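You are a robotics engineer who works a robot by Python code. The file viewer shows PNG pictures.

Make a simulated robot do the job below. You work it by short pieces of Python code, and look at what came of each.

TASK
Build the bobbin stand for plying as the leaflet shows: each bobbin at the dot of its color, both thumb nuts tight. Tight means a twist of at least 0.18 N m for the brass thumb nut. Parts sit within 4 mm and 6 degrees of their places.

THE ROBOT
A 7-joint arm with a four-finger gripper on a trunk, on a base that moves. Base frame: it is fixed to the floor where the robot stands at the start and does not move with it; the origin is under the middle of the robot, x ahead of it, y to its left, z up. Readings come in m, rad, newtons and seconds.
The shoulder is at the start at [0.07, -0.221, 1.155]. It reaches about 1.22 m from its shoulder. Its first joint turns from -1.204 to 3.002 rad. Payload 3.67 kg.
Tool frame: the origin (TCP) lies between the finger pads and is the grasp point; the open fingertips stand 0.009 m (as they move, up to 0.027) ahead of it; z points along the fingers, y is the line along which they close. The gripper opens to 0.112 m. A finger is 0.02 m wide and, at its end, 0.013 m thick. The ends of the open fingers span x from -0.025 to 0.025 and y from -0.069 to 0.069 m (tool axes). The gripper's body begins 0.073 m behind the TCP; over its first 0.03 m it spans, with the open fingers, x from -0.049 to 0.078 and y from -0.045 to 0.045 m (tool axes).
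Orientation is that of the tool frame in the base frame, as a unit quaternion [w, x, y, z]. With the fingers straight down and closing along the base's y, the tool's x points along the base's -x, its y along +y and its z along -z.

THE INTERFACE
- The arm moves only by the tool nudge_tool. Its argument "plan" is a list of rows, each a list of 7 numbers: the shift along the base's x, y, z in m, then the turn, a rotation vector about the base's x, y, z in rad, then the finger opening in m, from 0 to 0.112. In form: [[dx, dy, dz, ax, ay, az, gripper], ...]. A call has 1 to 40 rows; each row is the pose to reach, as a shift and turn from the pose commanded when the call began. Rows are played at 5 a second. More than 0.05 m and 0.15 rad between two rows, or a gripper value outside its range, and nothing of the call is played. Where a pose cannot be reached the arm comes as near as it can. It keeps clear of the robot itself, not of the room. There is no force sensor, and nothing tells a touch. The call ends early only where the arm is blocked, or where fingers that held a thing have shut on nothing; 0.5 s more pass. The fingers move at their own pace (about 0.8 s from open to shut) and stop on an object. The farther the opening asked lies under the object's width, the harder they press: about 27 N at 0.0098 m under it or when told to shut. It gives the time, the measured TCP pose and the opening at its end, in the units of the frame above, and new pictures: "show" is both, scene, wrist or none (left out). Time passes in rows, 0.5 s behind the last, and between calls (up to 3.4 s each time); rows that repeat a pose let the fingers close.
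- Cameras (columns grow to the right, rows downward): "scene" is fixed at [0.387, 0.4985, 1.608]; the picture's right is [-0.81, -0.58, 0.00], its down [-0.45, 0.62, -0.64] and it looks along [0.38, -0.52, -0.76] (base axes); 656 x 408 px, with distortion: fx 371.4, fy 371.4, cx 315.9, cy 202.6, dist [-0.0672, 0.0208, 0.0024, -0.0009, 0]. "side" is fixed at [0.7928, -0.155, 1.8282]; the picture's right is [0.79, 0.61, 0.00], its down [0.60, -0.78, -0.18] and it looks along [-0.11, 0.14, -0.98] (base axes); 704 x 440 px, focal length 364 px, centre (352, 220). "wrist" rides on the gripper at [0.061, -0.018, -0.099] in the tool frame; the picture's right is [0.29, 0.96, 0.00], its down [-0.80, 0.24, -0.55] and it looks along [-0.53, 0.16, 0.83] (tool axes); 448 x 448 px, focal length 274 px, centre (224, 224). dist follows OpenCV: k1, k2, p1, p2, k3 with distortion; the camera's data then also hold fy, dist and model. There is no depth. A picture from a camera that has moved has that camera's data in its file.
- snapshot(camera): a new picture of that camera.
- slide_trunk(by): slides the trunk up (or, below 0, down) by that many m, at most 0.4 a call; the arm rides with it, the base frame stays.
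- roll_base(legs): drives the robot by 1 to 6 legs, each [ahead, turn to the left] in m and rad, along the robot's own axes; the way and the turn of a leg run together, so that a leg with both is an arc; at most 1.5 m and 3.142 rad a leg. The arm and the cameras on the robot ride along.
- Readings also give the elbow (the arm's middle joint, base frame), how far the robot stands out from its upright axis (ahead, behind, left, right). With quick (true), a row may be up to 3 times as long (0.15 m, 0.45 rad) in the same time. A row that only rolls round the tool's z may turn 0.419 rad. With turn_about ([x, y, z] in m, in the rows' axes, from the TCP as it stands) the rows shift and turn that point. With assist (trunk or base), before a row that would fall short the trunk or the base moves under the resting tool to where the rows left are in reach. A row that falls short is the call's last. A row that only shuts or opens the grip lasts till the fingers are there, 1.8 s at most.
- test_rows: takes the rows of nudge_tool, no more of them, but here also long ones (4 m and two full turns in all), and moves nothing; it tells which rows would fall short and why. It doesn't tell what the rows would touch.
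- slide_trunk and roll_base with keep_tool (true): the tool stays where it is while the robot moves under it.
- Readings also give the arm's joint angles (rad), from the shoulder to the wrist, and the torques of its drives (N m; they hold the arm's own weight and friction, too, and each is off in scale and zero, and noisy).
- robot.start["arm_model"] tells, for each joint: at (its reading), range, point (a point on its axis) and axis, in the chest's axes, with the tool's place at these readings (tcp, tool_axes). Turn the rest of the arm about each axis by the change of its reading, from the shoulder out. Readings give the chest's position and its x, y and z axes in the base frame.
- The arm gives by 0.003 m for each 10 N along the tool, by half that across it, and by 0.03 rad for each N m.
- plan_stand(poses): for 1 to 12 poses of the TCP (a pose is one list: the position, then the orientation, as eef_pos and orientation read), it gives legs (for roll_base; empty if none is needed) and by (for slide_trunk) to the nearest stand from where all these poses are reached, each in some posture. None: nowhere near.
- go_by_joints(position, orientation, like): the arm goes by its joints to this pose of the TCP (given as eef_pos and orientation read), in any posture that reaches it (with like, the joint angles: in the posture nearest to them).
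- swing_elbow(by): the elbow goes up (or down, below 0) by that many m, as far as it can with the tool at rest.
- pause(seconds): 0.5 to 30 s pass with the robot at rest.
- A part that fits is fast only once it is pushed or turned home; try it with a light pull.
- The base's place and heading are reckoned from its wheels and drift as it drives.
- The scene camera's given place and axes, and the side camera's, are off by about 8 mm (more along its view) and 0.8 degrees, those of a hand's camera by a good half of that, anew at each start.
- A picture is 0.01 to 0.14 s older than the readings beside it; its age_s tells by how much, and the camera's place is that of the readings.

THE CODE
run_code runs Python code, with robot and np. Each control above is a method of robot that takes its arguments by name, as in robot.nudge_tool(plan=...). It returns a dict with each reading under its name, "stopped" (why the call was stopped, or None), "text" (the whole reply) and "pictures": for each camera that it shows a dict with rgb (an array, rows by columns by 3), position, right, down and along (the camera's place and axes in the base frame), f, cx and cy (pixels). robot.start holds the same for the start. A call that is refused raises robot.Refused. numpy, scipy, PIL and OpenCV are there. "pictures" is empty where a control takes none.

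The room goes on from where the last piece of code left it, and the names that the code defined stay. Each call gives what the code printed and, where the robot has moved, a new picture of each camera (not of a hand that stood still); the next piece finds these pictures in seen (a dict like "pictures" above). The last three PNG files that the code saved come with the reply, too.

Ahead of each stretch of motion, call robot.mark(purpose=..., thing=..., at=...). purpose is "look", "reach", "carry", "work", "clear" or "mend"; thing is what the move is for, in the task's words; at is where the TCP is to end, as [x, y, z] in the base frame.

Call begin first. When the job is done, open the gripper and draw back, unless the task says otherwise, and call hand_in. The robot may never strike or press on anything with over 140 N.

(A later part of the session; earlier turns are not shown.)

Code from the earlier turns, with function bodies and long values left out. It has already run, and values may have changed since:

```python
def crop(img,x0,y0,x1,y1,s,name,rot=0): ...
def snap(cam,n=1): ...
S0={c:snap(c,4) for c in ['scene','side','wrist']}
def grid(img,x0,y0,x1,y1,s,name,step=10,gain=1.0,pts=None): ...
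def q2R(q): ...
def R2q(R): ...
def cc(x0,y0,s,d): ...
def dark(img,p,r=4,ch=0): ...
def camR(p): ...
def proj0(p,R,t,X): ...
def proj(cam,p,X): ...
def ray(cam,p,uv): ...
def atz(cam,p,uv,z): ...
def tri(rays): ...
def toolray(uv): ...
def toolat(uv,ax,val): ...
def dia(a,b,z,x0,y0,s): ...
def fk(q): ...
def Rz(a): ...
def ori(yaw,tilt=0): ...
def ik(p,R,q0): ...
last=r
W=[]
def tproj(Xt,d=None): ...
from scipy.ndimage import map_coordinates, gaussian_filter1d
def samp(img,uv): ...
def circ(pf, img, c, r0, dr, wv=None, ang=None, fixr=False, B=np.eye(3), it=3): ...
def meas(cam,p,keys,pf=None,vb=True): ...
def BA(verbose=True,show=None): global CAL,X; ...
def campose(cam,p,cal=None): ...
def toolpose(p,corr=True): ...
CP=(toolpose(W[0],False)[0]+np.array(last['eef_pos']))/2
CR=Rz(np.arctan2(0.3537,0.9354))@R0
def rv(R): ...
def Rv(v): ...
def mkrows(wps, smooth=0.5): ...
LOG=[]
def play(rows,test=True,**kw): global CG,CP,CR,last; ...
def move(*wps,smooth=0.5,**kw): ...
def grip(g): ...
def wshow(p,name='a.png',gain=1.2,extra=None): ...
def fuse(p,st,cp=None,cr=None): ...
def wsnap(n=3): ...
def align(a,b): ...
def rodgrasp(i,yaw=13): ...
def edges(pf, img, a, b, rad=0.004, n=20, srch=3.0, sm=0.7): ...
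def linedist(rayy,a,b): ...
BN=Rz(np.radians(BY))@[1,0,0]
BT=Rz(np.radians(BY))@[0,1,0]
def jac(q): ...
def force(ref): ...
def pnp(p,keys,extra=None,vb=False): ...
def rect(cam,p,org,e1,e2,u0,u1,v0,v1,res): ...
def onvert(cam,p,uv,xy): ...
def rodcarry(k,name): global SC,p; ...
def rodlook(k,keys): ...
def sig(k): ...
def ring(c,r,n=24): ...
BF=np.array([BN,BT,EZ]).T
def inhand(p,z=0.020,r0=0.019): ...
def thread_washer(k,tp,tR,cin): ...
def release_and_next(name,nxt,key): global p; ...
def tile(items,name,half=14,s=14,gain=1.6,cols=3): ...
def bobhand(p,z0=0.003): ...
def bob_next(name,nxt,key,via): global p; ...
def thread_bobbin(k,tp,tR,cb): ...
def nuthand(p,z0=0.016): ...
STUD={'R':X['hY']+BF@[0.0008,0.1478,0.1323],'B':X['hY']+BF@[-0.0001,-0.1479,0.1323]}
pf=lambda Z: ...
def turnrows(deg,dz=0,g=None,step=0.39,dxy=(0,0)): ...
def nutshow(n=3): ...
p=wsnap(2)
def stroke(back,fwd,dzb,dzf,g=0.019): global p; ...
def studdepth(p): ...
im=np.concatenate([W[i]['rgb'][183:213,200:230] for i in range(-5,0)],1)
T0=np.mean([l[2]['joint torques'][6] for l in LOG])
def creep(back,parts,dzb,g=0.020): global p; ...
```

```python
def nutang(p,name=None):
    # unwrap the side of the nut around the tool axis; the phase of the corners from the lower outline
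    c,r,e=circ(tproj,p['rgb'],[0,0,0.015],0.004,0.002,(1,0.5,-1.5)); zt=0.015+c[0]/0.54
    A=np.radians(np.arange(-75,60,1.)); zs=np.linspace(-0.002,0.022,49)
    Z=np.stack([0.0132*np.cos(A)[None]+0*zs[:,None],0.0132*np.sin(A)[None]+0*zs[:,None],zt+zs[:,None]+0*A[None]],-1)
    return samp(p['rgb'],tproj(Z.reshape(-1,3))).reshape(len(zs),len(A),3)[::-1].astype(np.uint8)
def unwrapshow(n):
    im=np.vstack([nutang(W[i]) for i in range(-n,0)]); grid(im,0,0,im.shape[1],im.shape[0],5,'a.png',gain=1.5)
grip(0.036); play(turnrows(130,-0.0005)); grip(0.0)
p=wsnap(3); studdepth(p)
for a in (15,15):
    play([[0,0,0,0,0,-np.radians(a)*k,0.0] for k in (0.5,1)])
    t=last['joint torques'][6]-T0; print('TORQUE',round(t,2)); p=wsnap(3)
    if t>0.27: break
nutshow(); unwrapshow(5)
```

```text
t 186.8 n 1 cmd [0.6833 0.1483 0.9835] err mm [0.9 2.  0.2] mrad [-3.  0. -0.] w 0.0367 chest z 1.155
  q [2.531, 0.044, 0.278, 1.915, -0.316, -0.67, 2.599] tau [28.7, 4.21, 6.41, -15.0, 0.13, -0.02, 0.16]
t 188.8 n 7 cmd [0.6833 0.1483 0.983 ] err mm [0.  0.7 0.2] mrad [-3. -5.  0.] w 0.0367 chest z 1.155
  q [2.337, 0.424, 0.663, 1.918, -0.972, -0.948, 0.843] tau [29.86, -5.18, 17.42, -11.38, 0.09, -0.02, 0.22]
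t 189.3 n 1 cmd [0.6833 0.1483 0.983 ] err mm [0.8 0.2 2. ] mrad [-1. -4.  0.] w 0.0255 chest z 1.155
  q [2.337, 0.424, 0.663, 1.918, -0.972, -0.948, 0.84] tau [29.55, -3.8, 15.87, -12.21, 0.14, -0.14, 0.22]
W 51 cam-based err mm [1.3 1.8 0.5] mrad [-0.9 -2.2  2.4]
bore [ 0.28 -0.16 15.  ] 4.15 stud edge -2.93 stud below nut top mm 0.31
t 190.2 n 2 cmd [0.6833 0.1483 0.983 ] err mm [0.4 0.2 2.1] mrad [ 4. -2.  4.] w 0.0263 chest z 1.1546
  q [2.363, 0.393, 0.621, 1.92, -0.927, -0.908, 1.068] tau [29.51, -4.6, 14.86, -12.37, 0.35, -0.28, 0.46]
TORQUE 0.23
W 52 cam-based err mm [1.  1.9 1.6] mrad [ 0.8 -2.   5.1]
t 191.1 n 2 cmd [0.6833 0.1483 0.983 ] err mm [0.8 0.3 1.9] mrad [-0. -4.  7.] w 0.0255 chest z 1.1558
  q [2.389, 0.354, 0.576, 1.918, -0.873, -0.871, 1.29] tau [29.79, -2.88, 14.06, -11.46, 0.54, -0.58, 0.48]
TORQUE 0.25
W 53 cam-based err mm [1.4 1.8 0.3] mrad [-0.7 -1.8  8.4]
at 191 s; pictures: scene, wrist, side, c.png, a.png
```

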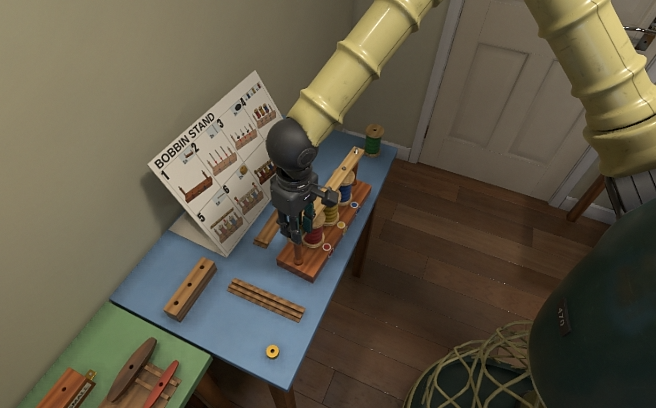

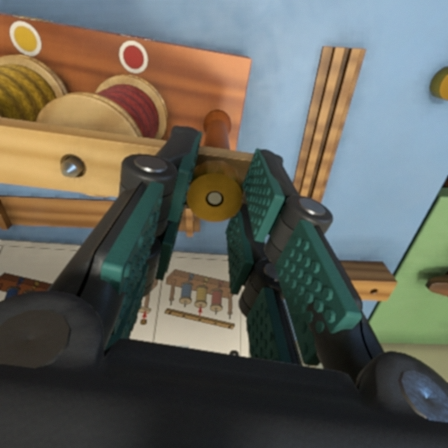

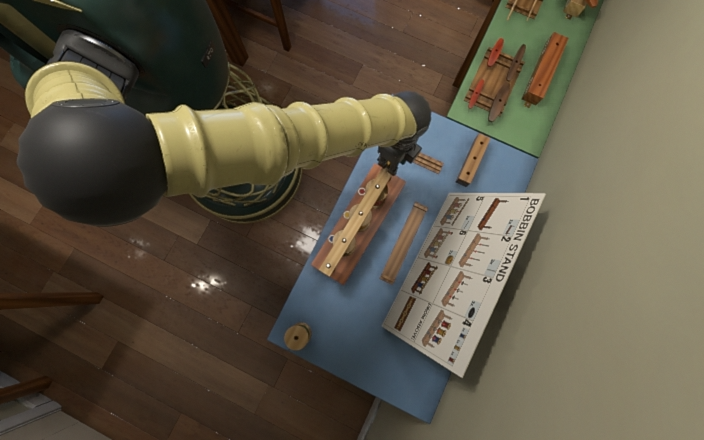

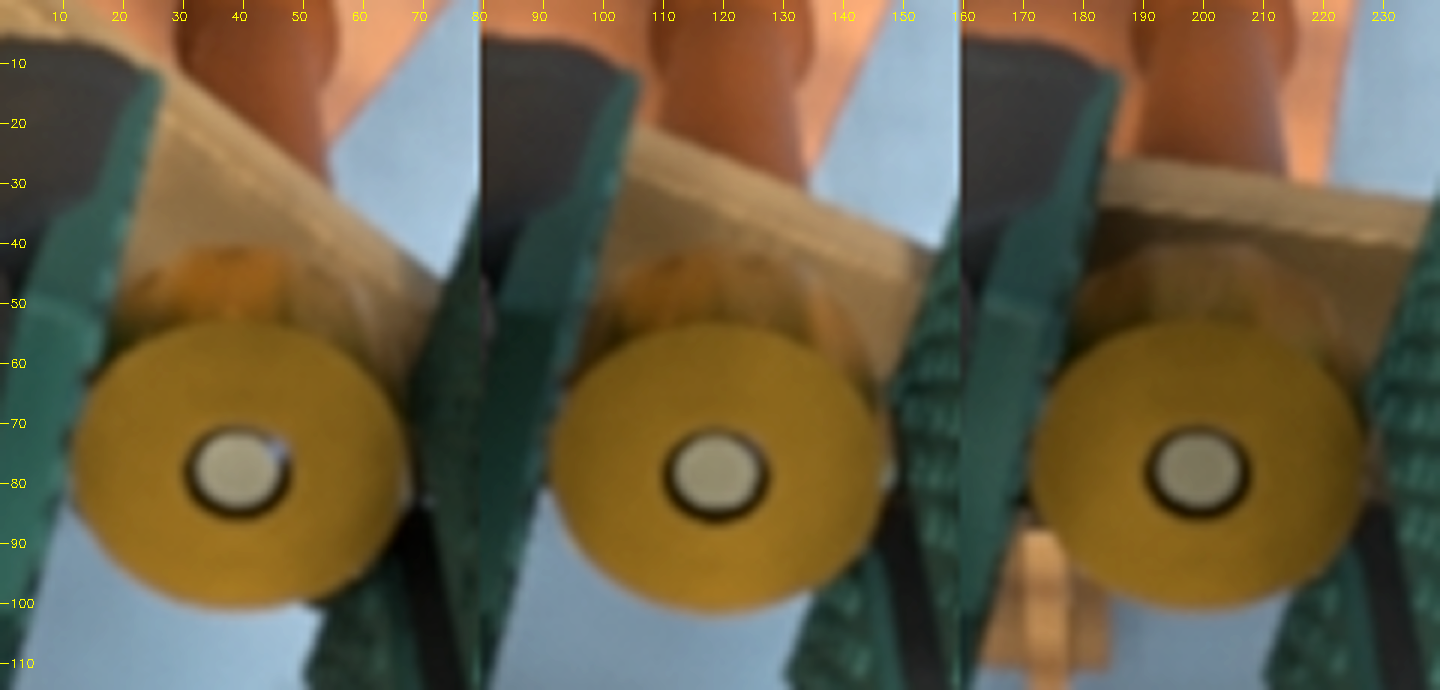

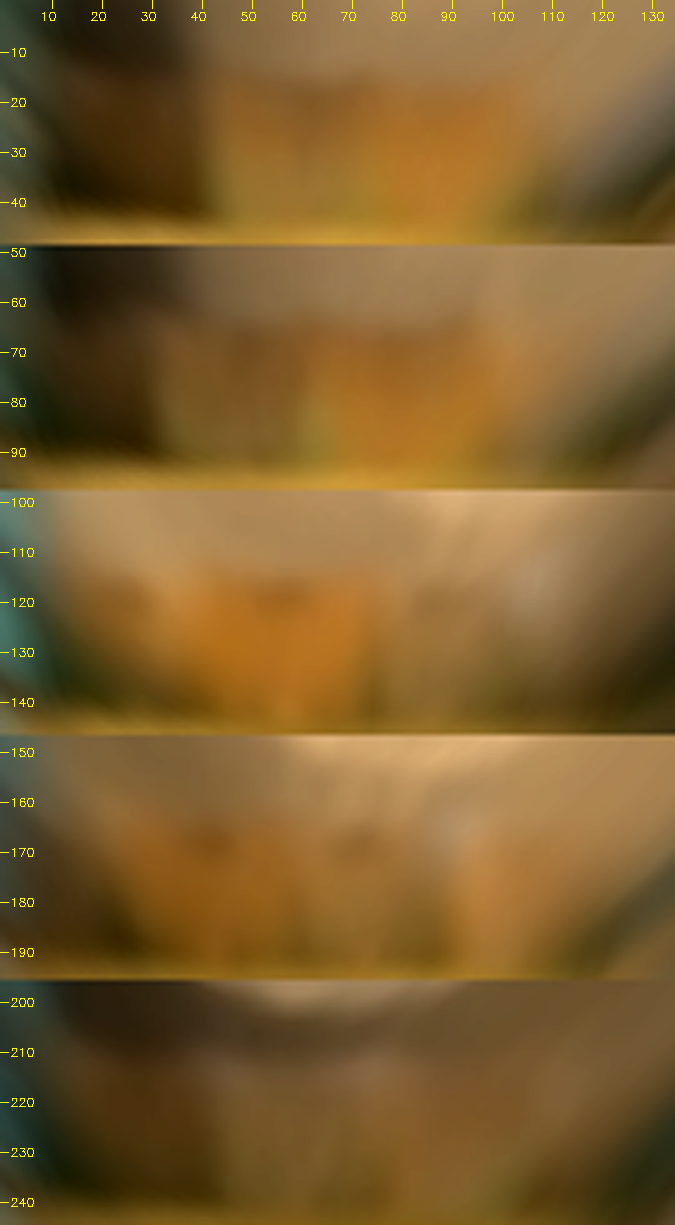

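```python
play([[0,0,0,0,0,-np.radians(6),0.0]])
print('TORQUE',round(last['joint torques'][6]-T0,2)); p=wsnap(3); unwrapshow(4)
SC=snap('scene',6); meas('scene',SC,['dB','dY','dR']); meas('scene',S0['scene'],['dB','dY','dR'])
print([ (l[2]['joint angles'][6],l[2]['joint torques'][6]) for l in LOG[-30:] if l[2]['width']>0.03])
```

```text
t 191.6 n 1 cmd [0.6833 0.1483 0.983 ] err mm [0.8 0.3 1.9] mrad [ 2. -4. 18.] w 0.0259 chest z 1.1542
  q [2.398, 0.344, 0.564, 1.92, -0.857, -0.86, 1.372] tau [30.13, -2.45, 14.13, -11.67, 0.59, -0.38, 0.56]
TORQUE 0.33
W 54 cam-based err mm [0.3 0.6 1.8] mrad [ 1.2 -2.7 18.8]
dB [0.1 0.6] r 11.18 e 0.11 | dY [0.5 0.5] r 11.01 e 0.16 | dR [1.  0.4] r 11.26 e 0.25 | 
dB [-0.4  0.3] r 11.1 e 0.09 | dY [0.3 0.3] r 11.11 e 0.11 | dR [ 0.3 -0.1] r 11.3 e 0.26 | 
[(-2.066, 0.24), (2.128, 0.21), (-2.489, 0.22), (2.506, 0.17), (-2.489, 0.17), (2.534, 0.15), (-2.484, 0.3), (2.566, 0.19), (-2.484, 0.26), (2.599, 0.16), (0.843, 0.22)]
at 192 s; pictures: scene, wrist, side, a.png
```

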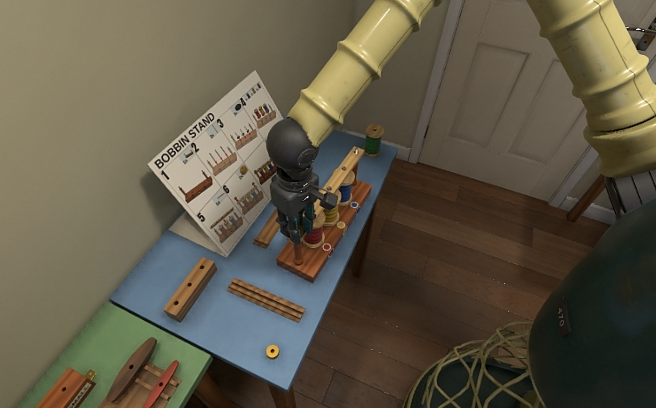

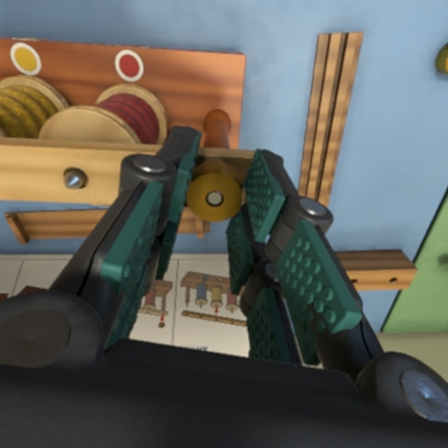

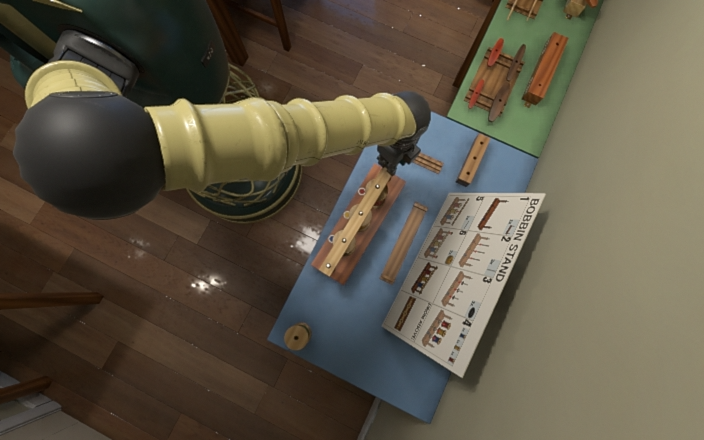

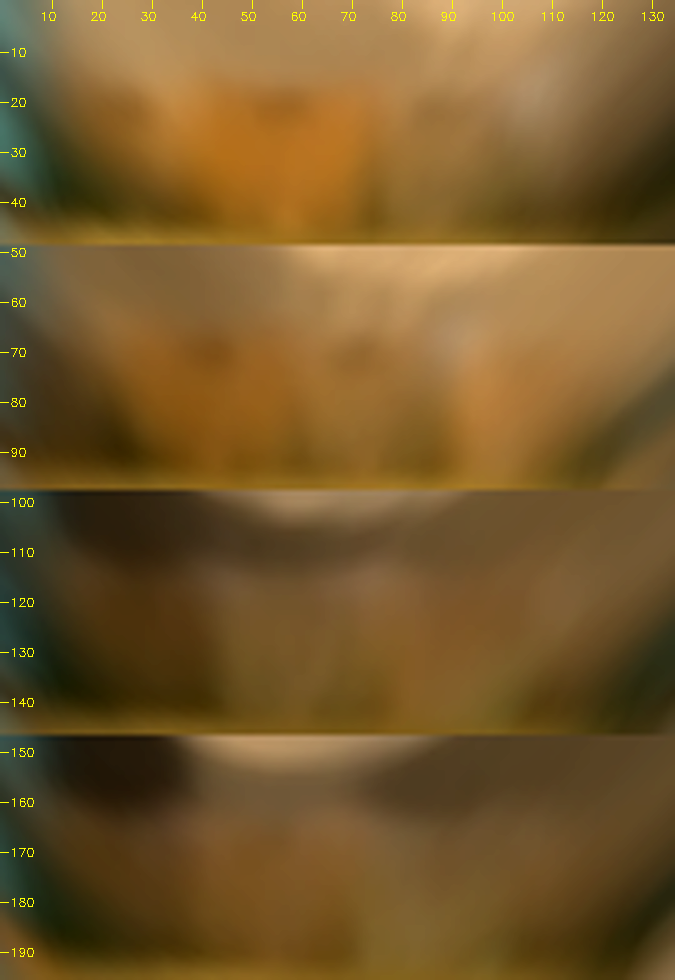

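```python
robot.mark(purpose='clear',thing='first brass thumb nut',at=[CP[0],CP[1],1.02])
grip(0.044)
Rn=ori(100)
g=np.array([X['n1'][0]-0.0012,X['n1'][1]-0.0008,0.8295])
robot.mark(purpose='reach',thing='second brass thumb nut',at=g.tolist())
move(([CP[0],CP[1],1.025],CR,0.044,0.11),([0.64,0.255,1.01],ori(65),0.044,0.17),(g+[0,0,0.075],Rn,0.044,0.17),(g,Rn,0.044,0.09))
p=wsnap(2); nuthand(p); SD=snap('side',6); SC=snap('scene',8)
grid(SC['rgb'],275,205,330,260,16,'b.png',gain=1.4,step=5)
meas('side',SD,['dB','dY','dR']);meas('scene',SC,['dB','dY','dR'])
```

```text
t 192.2 n 1 cmd [0.6833 0.1483 0.983 ] err mm [-0.5  0.1  2.3] mrad [-0. -4.  2.] w 0.0442 chest z 1.1528
  q [2.402, 0.34, 0.56, 1.922, -0.853, -0.857, 1.388] tau [29.58, -3.38, 14.18, -13.88, 0.19, 0.04, 0.21]
t 197.1 n 23 cmd [0.6019 0.3437 0.8295] err mm [-0.4 -0.6 -0.1] mrad [ 5.  3. -0.] w 0.0442 chest z 1.1525
  q [1.95, 0.143, 0.894, 1.731, -1.22, -0.935, -0.044] tau [34.71, 5.66, 18.83, -7.28, 0.12, 0.1, 0.28]
W 55 cam-based err mm [ 0.9 -0.3  0.7] mrad [ 0.9  0.9 -1.1]
nut [-1.1368 -1.3354 16.    ] 13.255747047549237 hole [-1.4443 -1.6201 16.    ] 4.111673809684524
dB [-1.  -0.2] r 10.7 e 0.16 | dY [0.3 0.1] r 11.41 e 0.19 | dR [ 0.2 -0.1] r 10.97 e 0.18 | 
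dB [0.1 0.7] r 11.26 e 0.12 | dY [0.5 0.5] r 11.04 e 0.16 | dR [1.  0.4] r 11.31 e 0.25 |
at 197 s; pictures: scene, wrist, side, b.png
```

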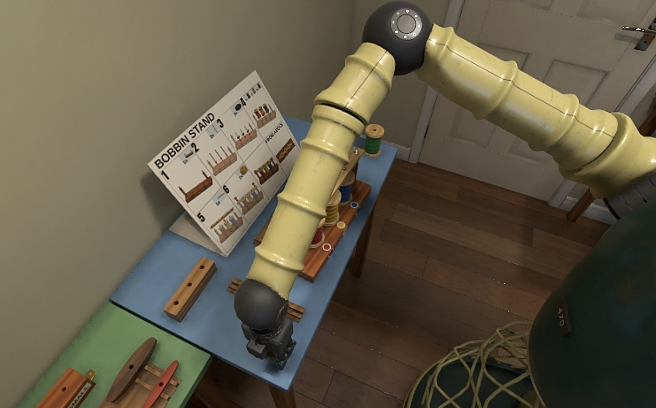

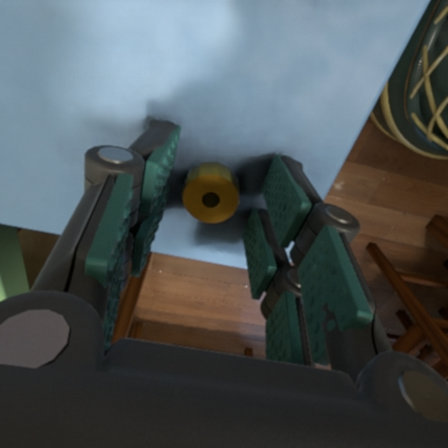

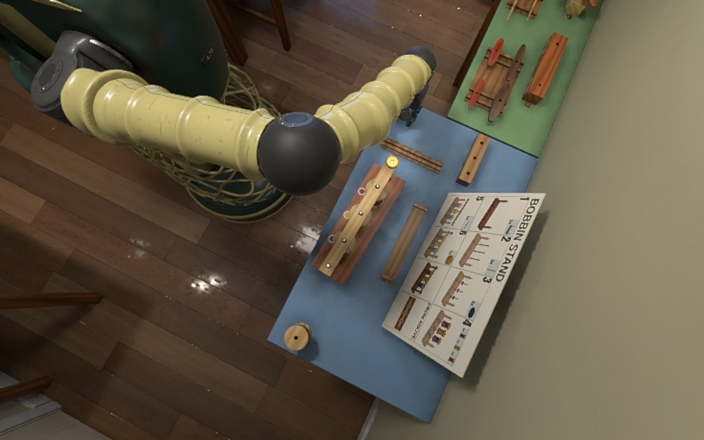

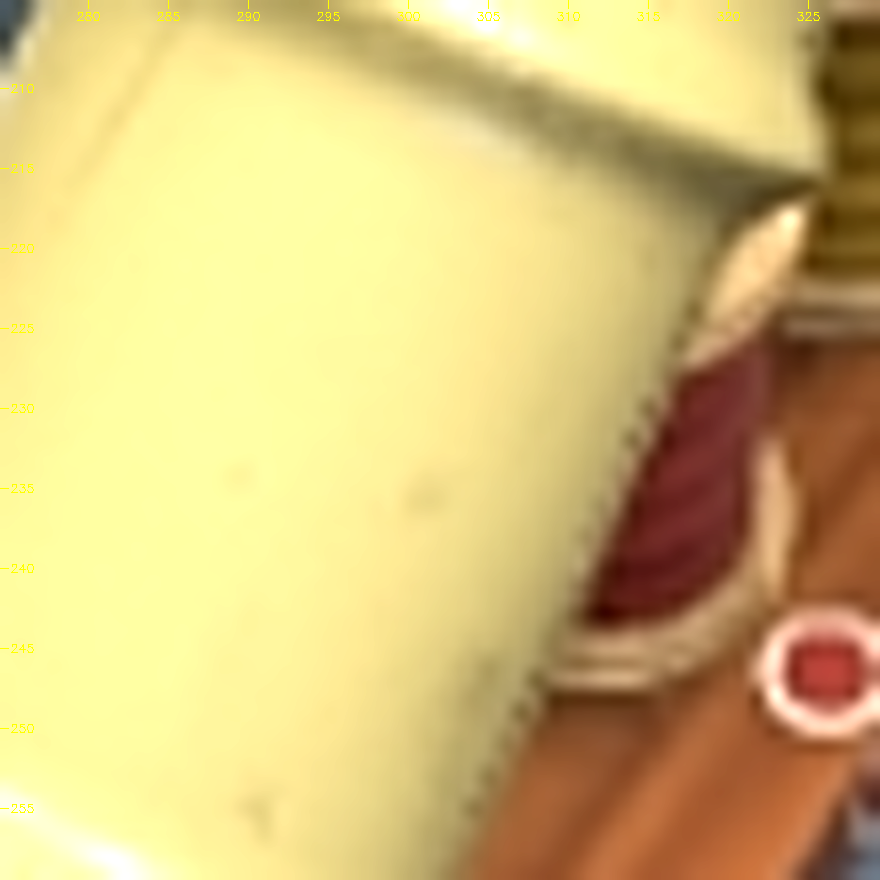

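```python
grip(0.010); assert 0.02<last['width']<0.028
STUD['B']=STUD['B']+[0.0003,0.0003,0]
YAW=210; Rn=ori(YAW)
h=STUD['B']+[-0.0007,-0.0007,0.078]
robot.mark(purpose='carry',thing='second brass thumb nut',at=[h[0],h[1],0.989])
move((CP+[0,0,0.12],CR,None,0.15),([0.625,0.255,1.045],ori(122),None,0.17),(h,Rn,None,0.17))
p=wsnap(); cn=nuthand(p); wshow(p); print(last['text'])
pf=lambda Z: proj('wrist',p,Z)
grid(p['rgb'],185,98,250,228,10,'b.png',step=5,pts=pf(np.vstack([ring(STUD['B'],0.0033,8),STUD['B'],ring(np.array([*STUD['B'][:2],0.9515]),0.0063,12)])))
SC=snap('scene',8)
grid(SC['rgb'],275,205,330,260,16,'c.png',gain=1.4,step=5)
```

```text
t 197.9 n 1 cmd [0.6019 0.3437 0.8295] err mm [ 0.  -0.7 -0.1] mrad [ 4.  2. -3.] w 0.0266 chest z 1.1525
  q [1.95, 0.145, 0.894, 1.731, -1.22, -0.934, -0.044] tau [34.23, 4.84, 19.12, -7.13, 0.13, -0.04, 0.28]
t 203.0 n 23 cmd [ 0.7169 -0.1454  1.044 ] err mm [ 0.7 -0.  -0.4] mrad [ 6.  2. -2.] w 0.0266 chest z 1.1552
  q [2.231, 1.211, 1.026, 2.042, -1.337, -1.543, -2.538] tau [21.28, -24.81, 23.29, -5.22, 0.24, 0.1, 0.21]
W 56 cam-based err mm [ 1.6  0.  -0. ] mrad [ 6.7 -0.4  1.4]
nut [-1.1466  0.1741 16.    ] 13.14568331954424 hole [-1.2591  0.2023 16.    ] 4.138766417152071
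clock: 203.0
eef_pos: [0.7176, -0.1454, 1.0436]
orientation: [-0.003, 0.966, 0.258, 0.0]
width: 0.0266
joint angles: [2.231, 1.211, 1.026, 2.042, -1.337, -1.543, -2.538]
joint torques: [21.28, -24.81, 23.29, -5.22, 0.24, 0.1, 0.21]
elbow: [0.4805, -0.5641, 1.2673]
joints allow a turn about the tool's z of: [5.585, -0.349]
trunk travel left (down, up): [-0.603, 0.237]
robot x, y, heading: [0.0032, -0.0025, 0.367]
stands out: [0.703, 0.28, 0.3, 0.79]
chest position: [0.0007, -0.0013, 1.1552]
chest axes: [[0.9354, 0.3535, -0.0002], [-0.3535, 0.9354, 0.001], [0.0006, -0.0009, 1.0]]
at 203 s; pictures: scene, wrist, side, a.png, b.png, c.png
```

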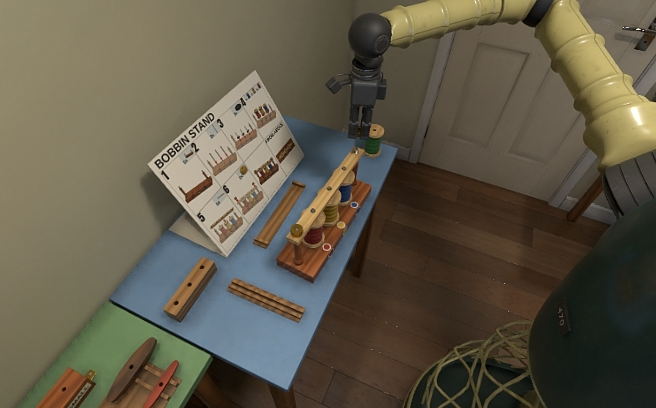

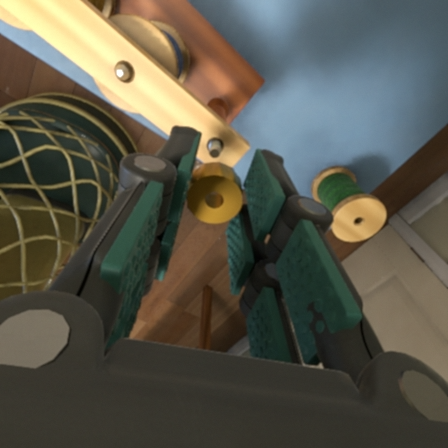

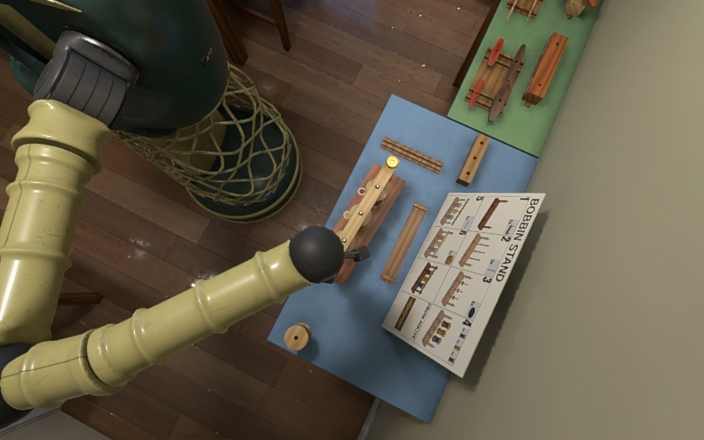

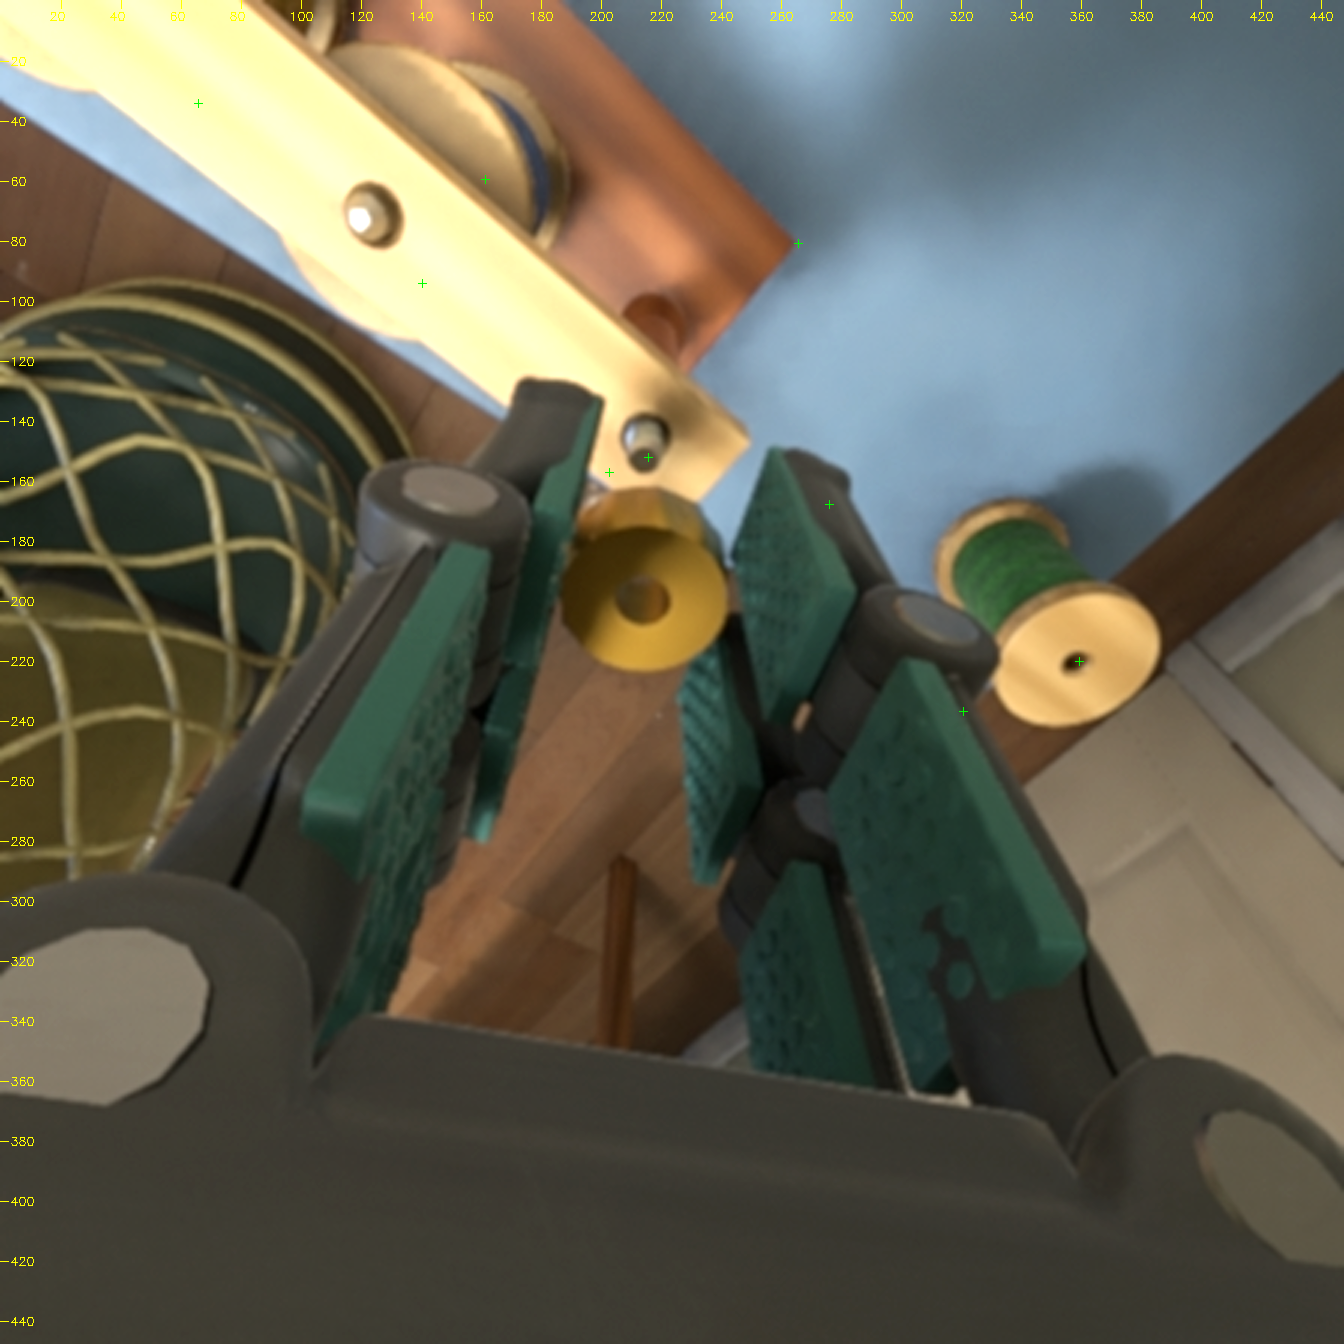

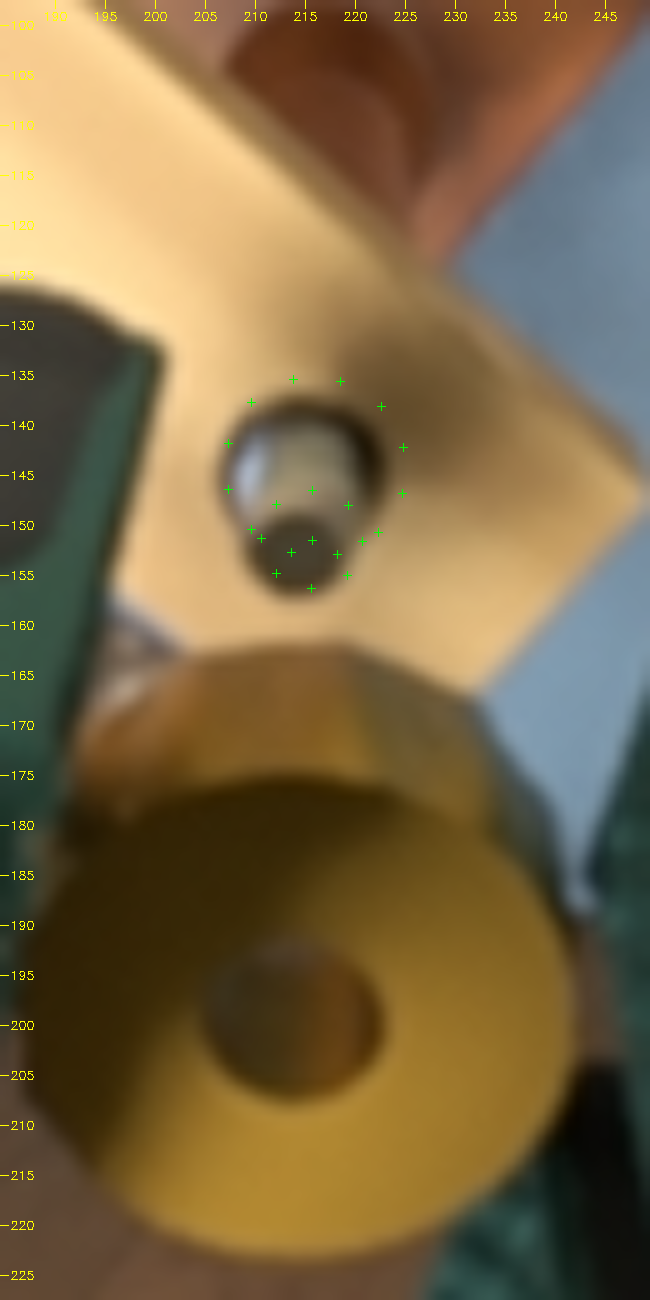

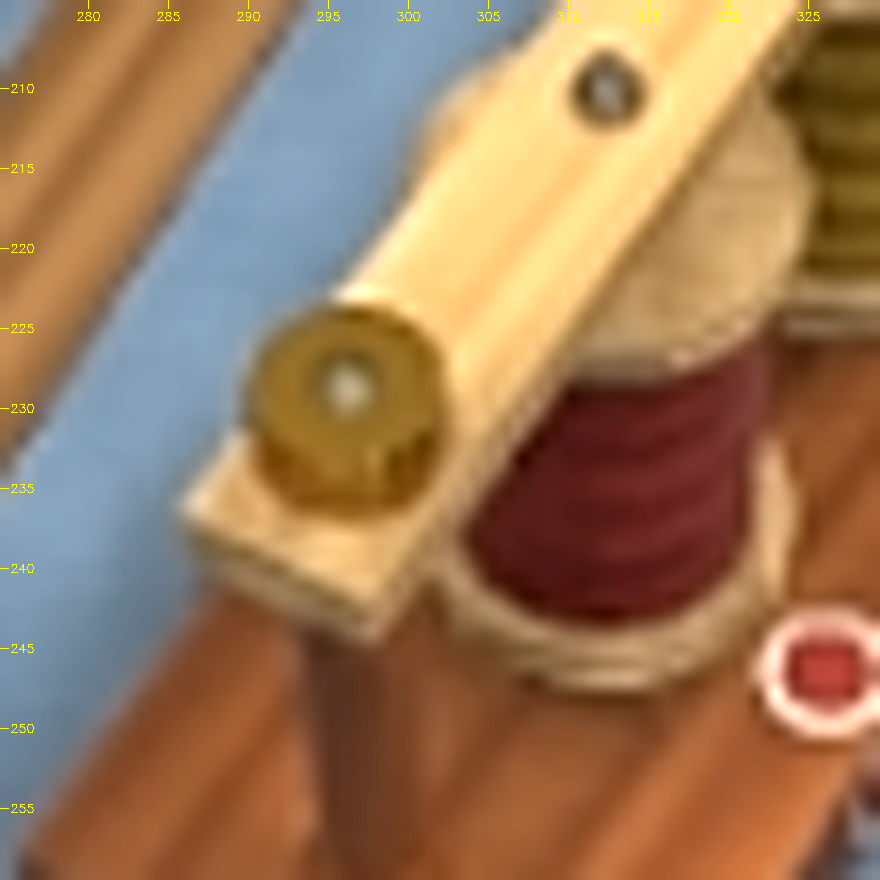

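```python
tp,tR=toolpose(p)
cs,r_,e=circ(pf,p['rgb'],STUD['B'],0.0031,0.0018,(1,1,0.5)); print('stud',(cs-STUD['B'])*1000,r_,e,(cs-tp)@tR)
NOFF=np.array([-0.0011,0.0002,0.031])
nb=tp+tR@NOFF; d=cs-nb; print('corr',d*1000)
ref=last; a=CP+[d[0],d[1],0]
move((a+[0,0,d[2]+0.006],CR,None,0.07),(a+[0,0,d[2]-0.004],CR,None,0.02),smooth=0.3); print(force(ref))
p=wsnap(); nuthand(p); nutshow(2)
```

```text
stud [-1.4863 -0.1071  0.    ] 0.0029512811818886327 8.478268749849372e-05 [-0.0012 -0.001   0.0778]
corr [ -0.708    1.1878 -46.8396]
t 204.4 n 7 cmd [ 0.7162 -0.1442  0.9932] err mm [ 0.9 -0.1  2.2] mrad [ 5. -3.  0.] w 0.0266 chest z 1.1554
  q [2.187, 1.213, 0.979, 2.063, -1.395, -1.466, -2.524] tau [18.55, -24.28, 20.22, -2.22, 0.64, 0.51, 0.21]
[ 2.6262 -2.2053  6.1391]
W 57 cam-based err mm [0.8 0.5 4.1] mrad [ 4.  -2.8  0.5]
nut [-1.1428  0.173  16.    ] 13.15186424446316 hole [-1.2564  0.0732 16.    ] 4.024234417610085
at 204 s; pictures: scene, wrist, side, c.png
```

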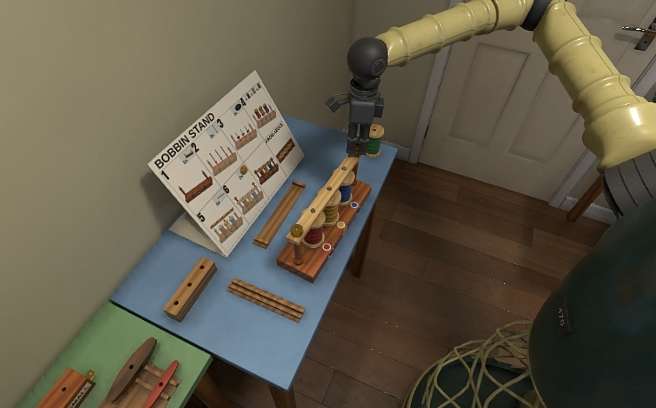

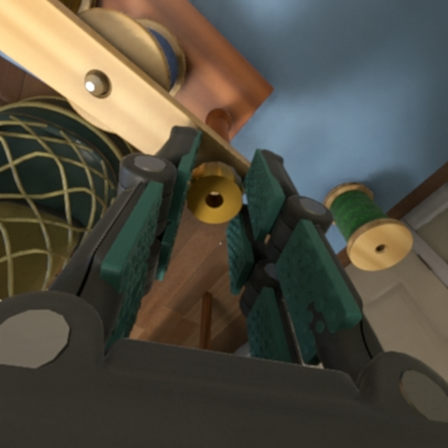

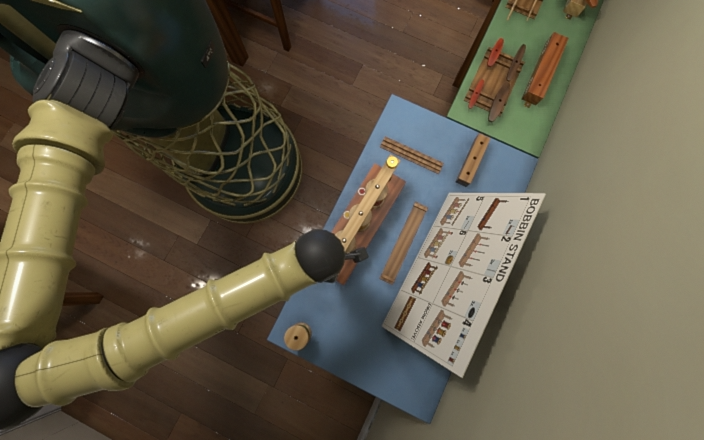

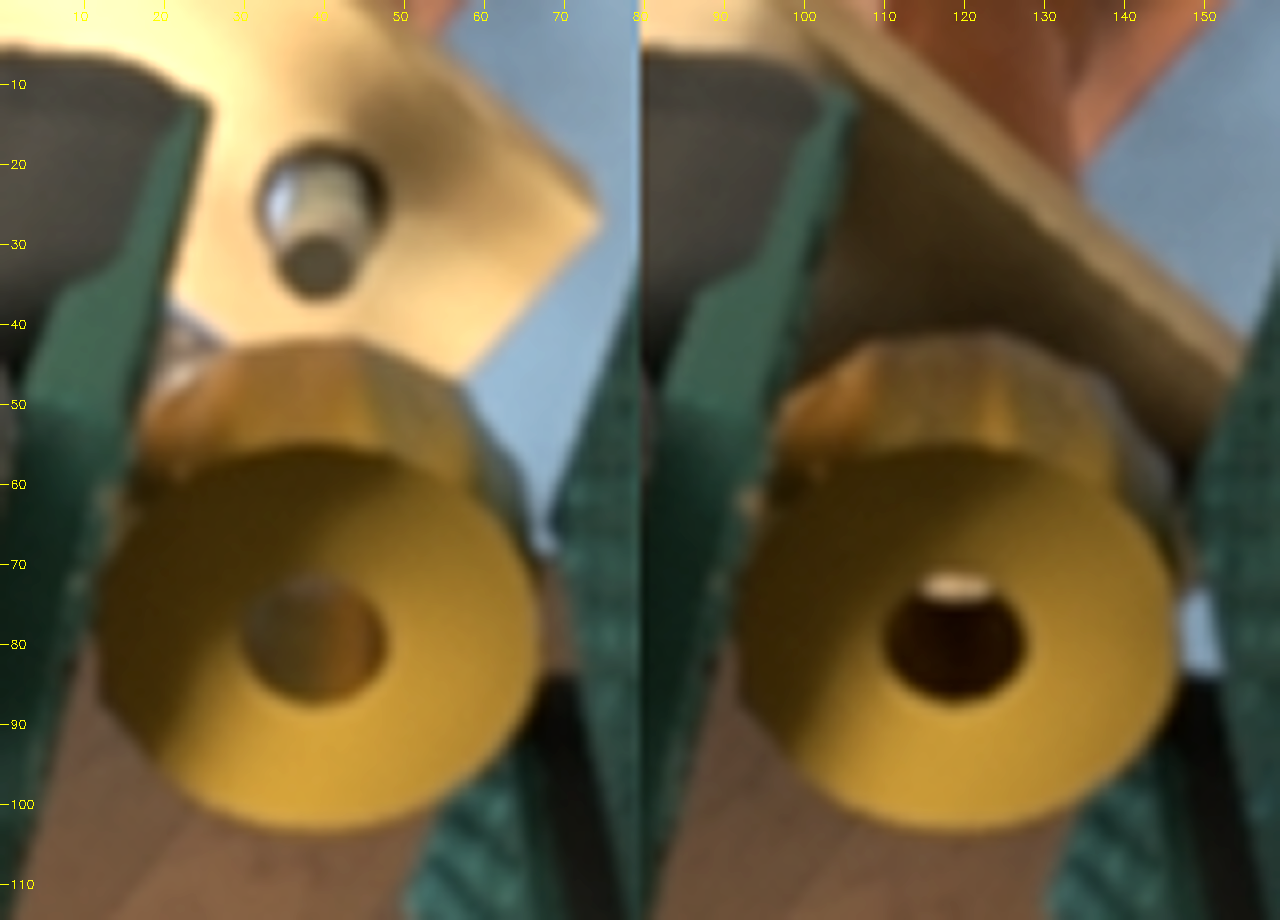

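```python
pa,pb=W[56],W[57]
def edgepts(pp,a,b,n=12,srch=3,wv=None):
    pf=lambda Z: proj('wrist',pp,Z); out=[]
    for s in np.linspace(0,1,n):
        c=a+(b-a)*s; u0=pf(c)[0]; d=pf(c+(b-a)*0.01)[0]-u0; d/=np.linalg.norm(d); nn=np.array([-d[1],d[0]])
        ts=np.arange(-srch-3,srch+3,0.1); v=np.mean([samp(pp['rgb'],u0+k*d+ts[:,None]*nn) for k in (-1.5,-.75,0,.75,1.5)],0)
        gg=np.linalg.norm(gaussian_filter1d(v,7,axis=0,order=1,mode='nearest'),axis=1); out.append(u0+nn*ts[np.argmax(gg*(np.abs(ts)<srch))])
    return np.array(out)
for pp in (pa,pb):
    pf=lambda Z: proj('wrist',pp,Z); tp,tR=toolpose(pp)
    c,r_,e=circ(pf,pp['rgb'],[*X['hB'][:2],0.9515],0.006,0.002,(1,1,0)); cg,rg,eg=circ(pf,pp['rgb'],X['oG'],0.0045,0.003,(1,1,0))
    E=edgepts(pp,X['hB']+BF@[-0.015,-0.058,0.118],X['hB']+BF@[-0.015,-0.03,0.118]); e1=np.median([(atz('wrist',pp,u_,0.9515)-X['hB'])@BN for u_ in E])
    E=edgepts(pp,X['hB']+BF@[0.015,-0.055,0.107],X['hB']+BF@[0.015,-0.035,0.107]); e2=np.median([(atz('wrist',pp,u_,0.9407)-X['hB'])@BN for u_ in E])
    print('hole',((c-X['hB'])@BF*1000).round(2),round(r_*1000,2),'green',((cg-X['oG'])@BF*1000).round(2),'edges',round(e1*1000,2),round(e2*1000,2),'nut',((tp+tR@NOFF-cs)@BF*1000).round(2))
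print('stud',(cs-X['hB'])@BF*1000, 'tool x,y in BF',(CR[:,0]@BF),(CR[:,1]@BF))
im=np.concatenate([W[i]['rgb'][183:213,200:230] for i in (43,44,56,57)],1); grid(im,0,0,120,30,12,'a.png',gain=1.5)
wshow(pb,'b.png')
```

```text
hole [ -0.69   0.93 117.73] 5.97 green [-1.19  0.77  0.  ] edges -15.52 13.09 nut [ 0.56 -1.26 46.84]
hole [ -0.61   0.26 117.73] 6.03 green [-0.75  1.08  0.  ] edges -13.88 14.47 nut [-0.15  0.11 -1.74]
stud [ -1.1418 -69.7175 132.2569] tool x,y in BF [ 0.9184  0.3958 -0.    ] [ 0.3958 -0.9184  0.    ]
at 204 s; pictures: a.png, b.png
```

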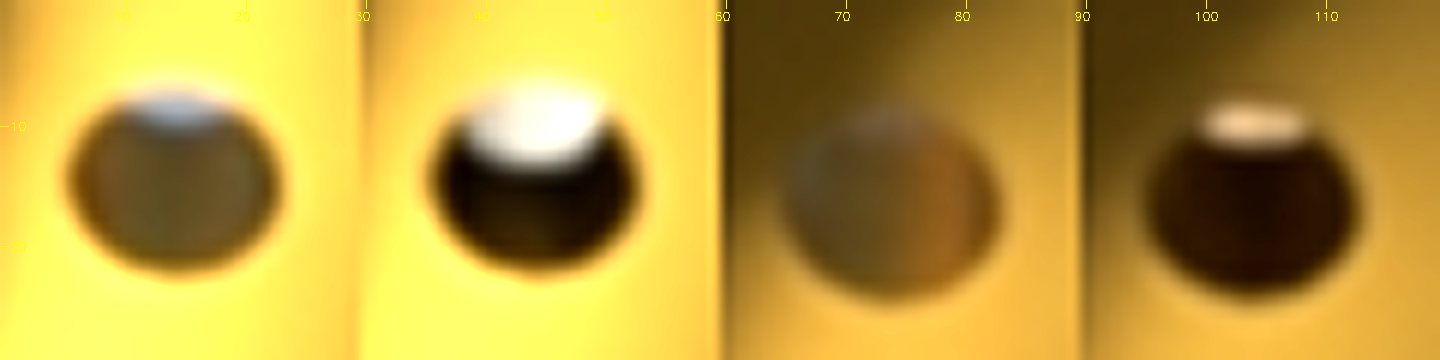

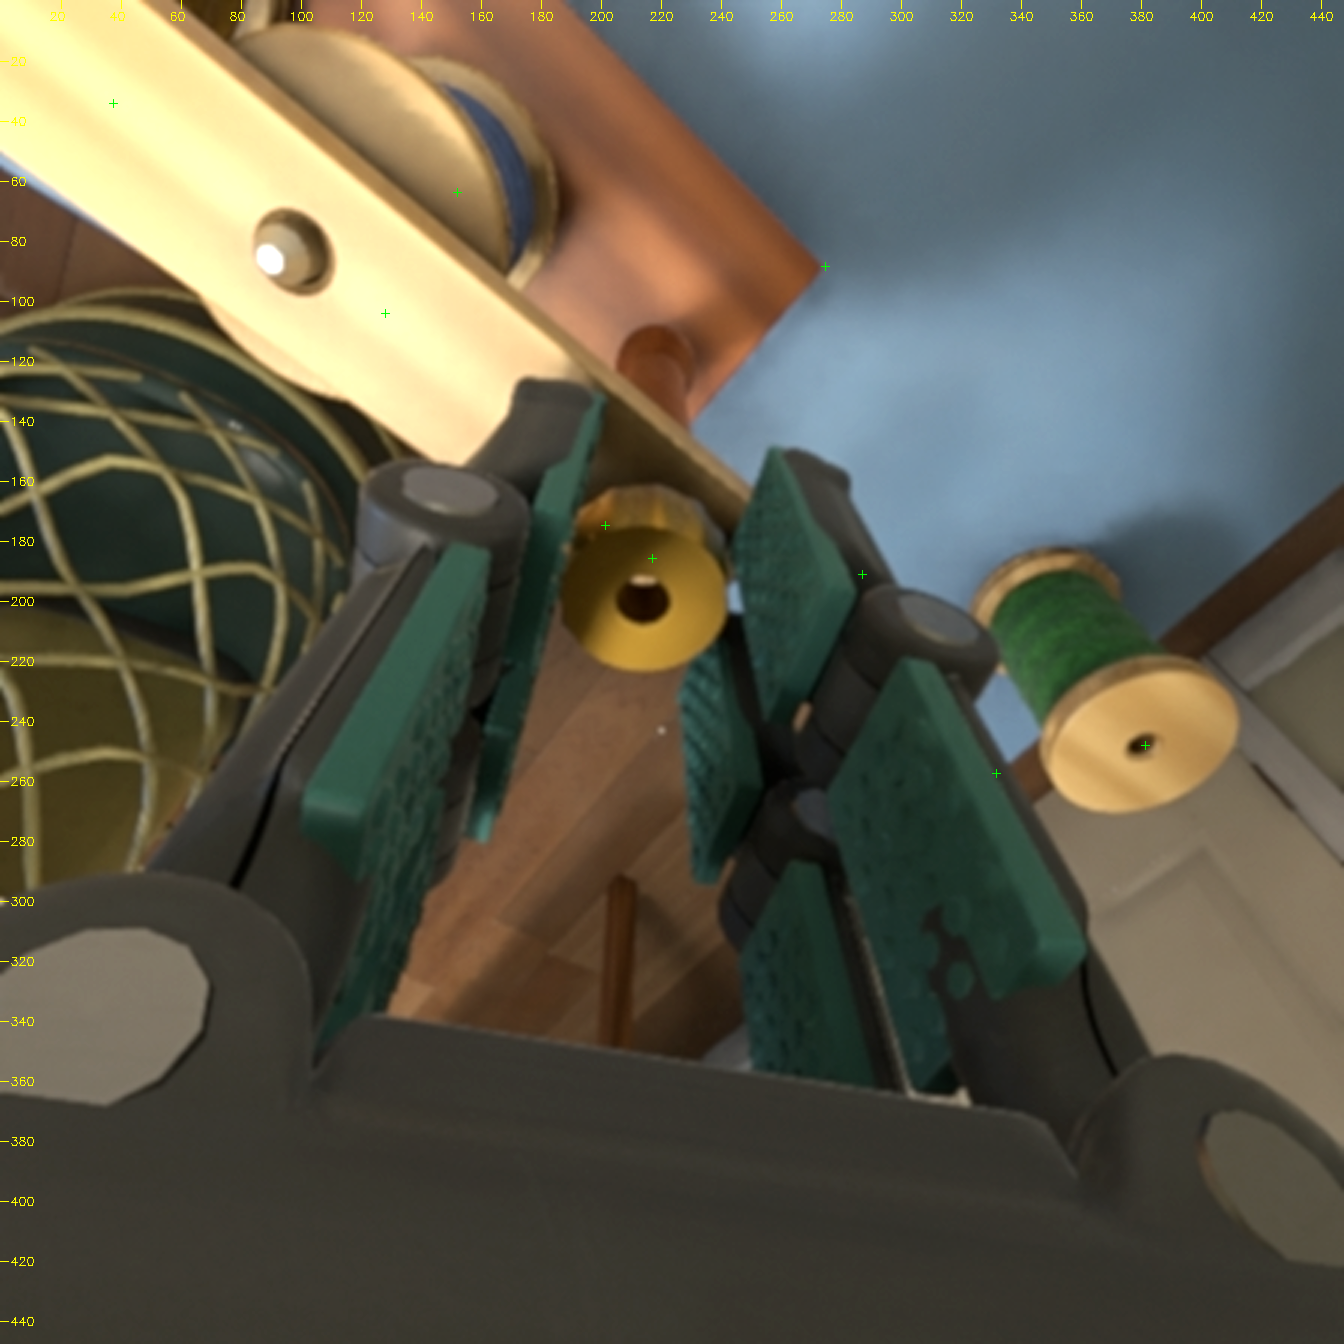

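```python
org=np.array([*X['hB'][:2],0.9515])
ims=[rect('wrist',pp,org,BT,BN,-0.1,0.06,-0.025,0.025,0.000125) for pp in (pa,pb)]
grid(np.vstack(ims),0,0,1280,800,1,'a.png',step=80)
for pp in (pa,pb):
    E=edgepts(pp,X['hB']+BF@[0.015,-0.03,0.118],X['hB']+BF@[0.015,0.04,0.118],srch=2); print([round((atz('wrist',pp,u_,0.9515)-X['hB'])@BN*1000,1).item() for u_ in E])
    E=edgepts(pp,X['hB']+BF@[-0.015,-0.04,0.118],X['hB']+BF@[-0.015,0.05,0.118],srch=2.5); print([round((atz('wrist',pp,u_,0.9515)-X['hB'])@BN*1000,1).item() for u_ in E])
for i in (43,44,56,57):
    st=W[i]['st']; C=np.array(st['chest axes']).T; a_,R_,_=fk(np.array(st['joint angles'])); print(i,((C@(a_+R_@[0,0,0.03])+st['chest position']-W[i]['CP']+[0,0,.03])*1000).round(1))
```

```text
[14.3, 14.3, 14.3, 14.4, 14.4, 14.4, 14.4, 14.5, 14.5, 14.5, 14.6, 16.0]
[-15.6, -15.5, -15.4, -16.7, -15.0, -15.2, -15.2, -15.3, -15.3, -15.3, -15.3, -15.3]
[14.3, 14.3, 14.3, 14.3, 14.4, 14.4, 14.4, 14.4, 14.4, 14.5, 15.7, 14.2]
[-13.7, -15.4, -15.3, -16.1, -14.9, -15.0, -15.4, -15.4, -15.6, -16.3, -15.3, -14.6]
43 [0.1 0.9 2.1]
44 [-0.8  0.9  0. ]
56 [ 0.9 -0.3  1. ]
57 [0.8 0.4 3.8]
at 204 s; pictures: a.png
```

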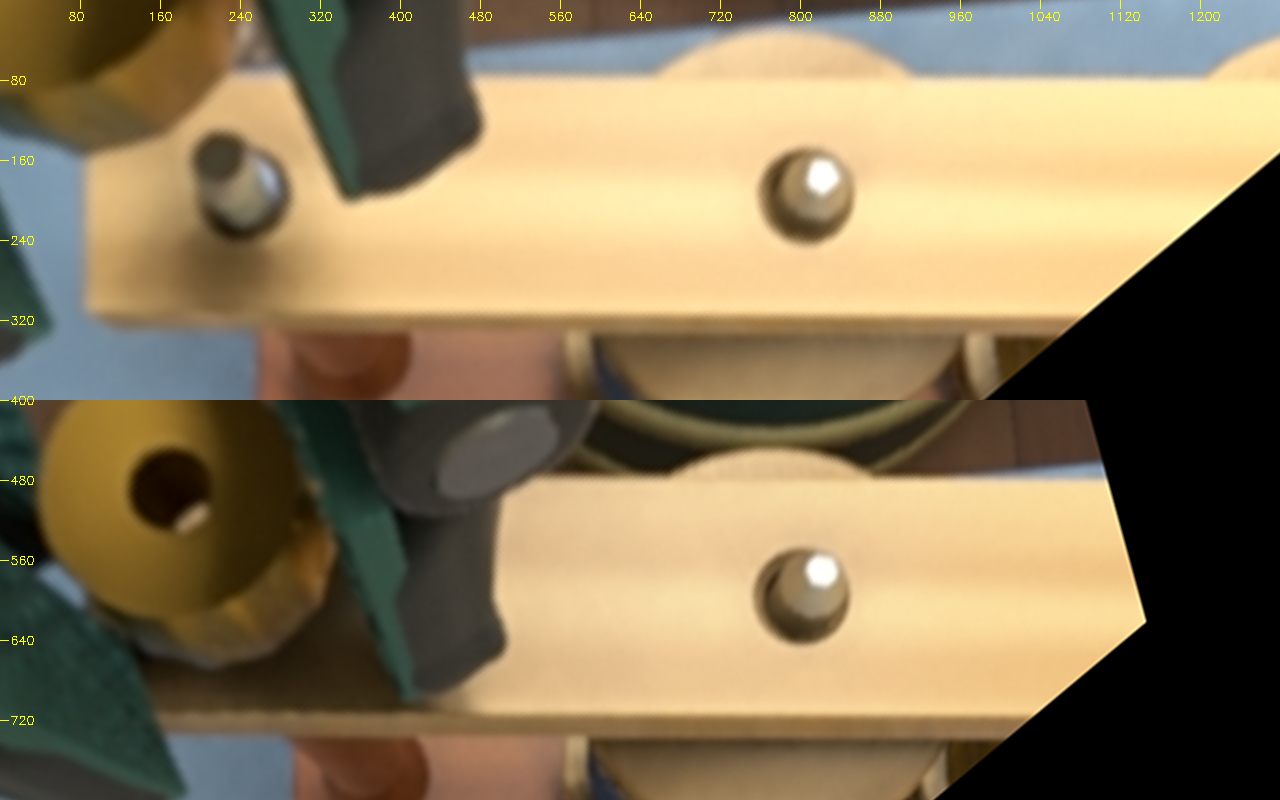

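```python
def latforce():
    J=jac(last['joint angles']); C=J[:3]+np.cross(J[3:].T,[0,0,-0.03]).T
    return -np.linalg.solve(C[:2,4:6].T,np.array(last['joint torques'][4:6])-[0.15,0.02])
print(latforce()@BF[:2,:2])
move((CP-0.0008*BT+0.0002*BN,CR,None,0.01),smooth=0.2); print(force(ref),latforce()@BF[:2,:2])
p=wsnap(); nutshow(2)
```

```text
[ 0.6595 -2.6832]
t 205.0 n 2 cmd [ 0.7165 -0.1449  0.9932] err mm [-0.1 -0.1  0.3] mrad [4. 1. 0.] w 0.0266 chest z 1.1551
  q [2.185, 1.216, 0.977, 2.065, -1.395, -1.463, -2.527] tau [21.15, -22.0, 23.43, -3.66, 0.3, -0.16, 0.22]
[ 2.5239  1.9416 -0.8171] [0.885  0.2985]
W 58 cam-based err mm [ 2.   0.7 -1. ] mrad [6.7 1.  1.9]
at 205 s; pictures: scene, wrist, side, c.png
```

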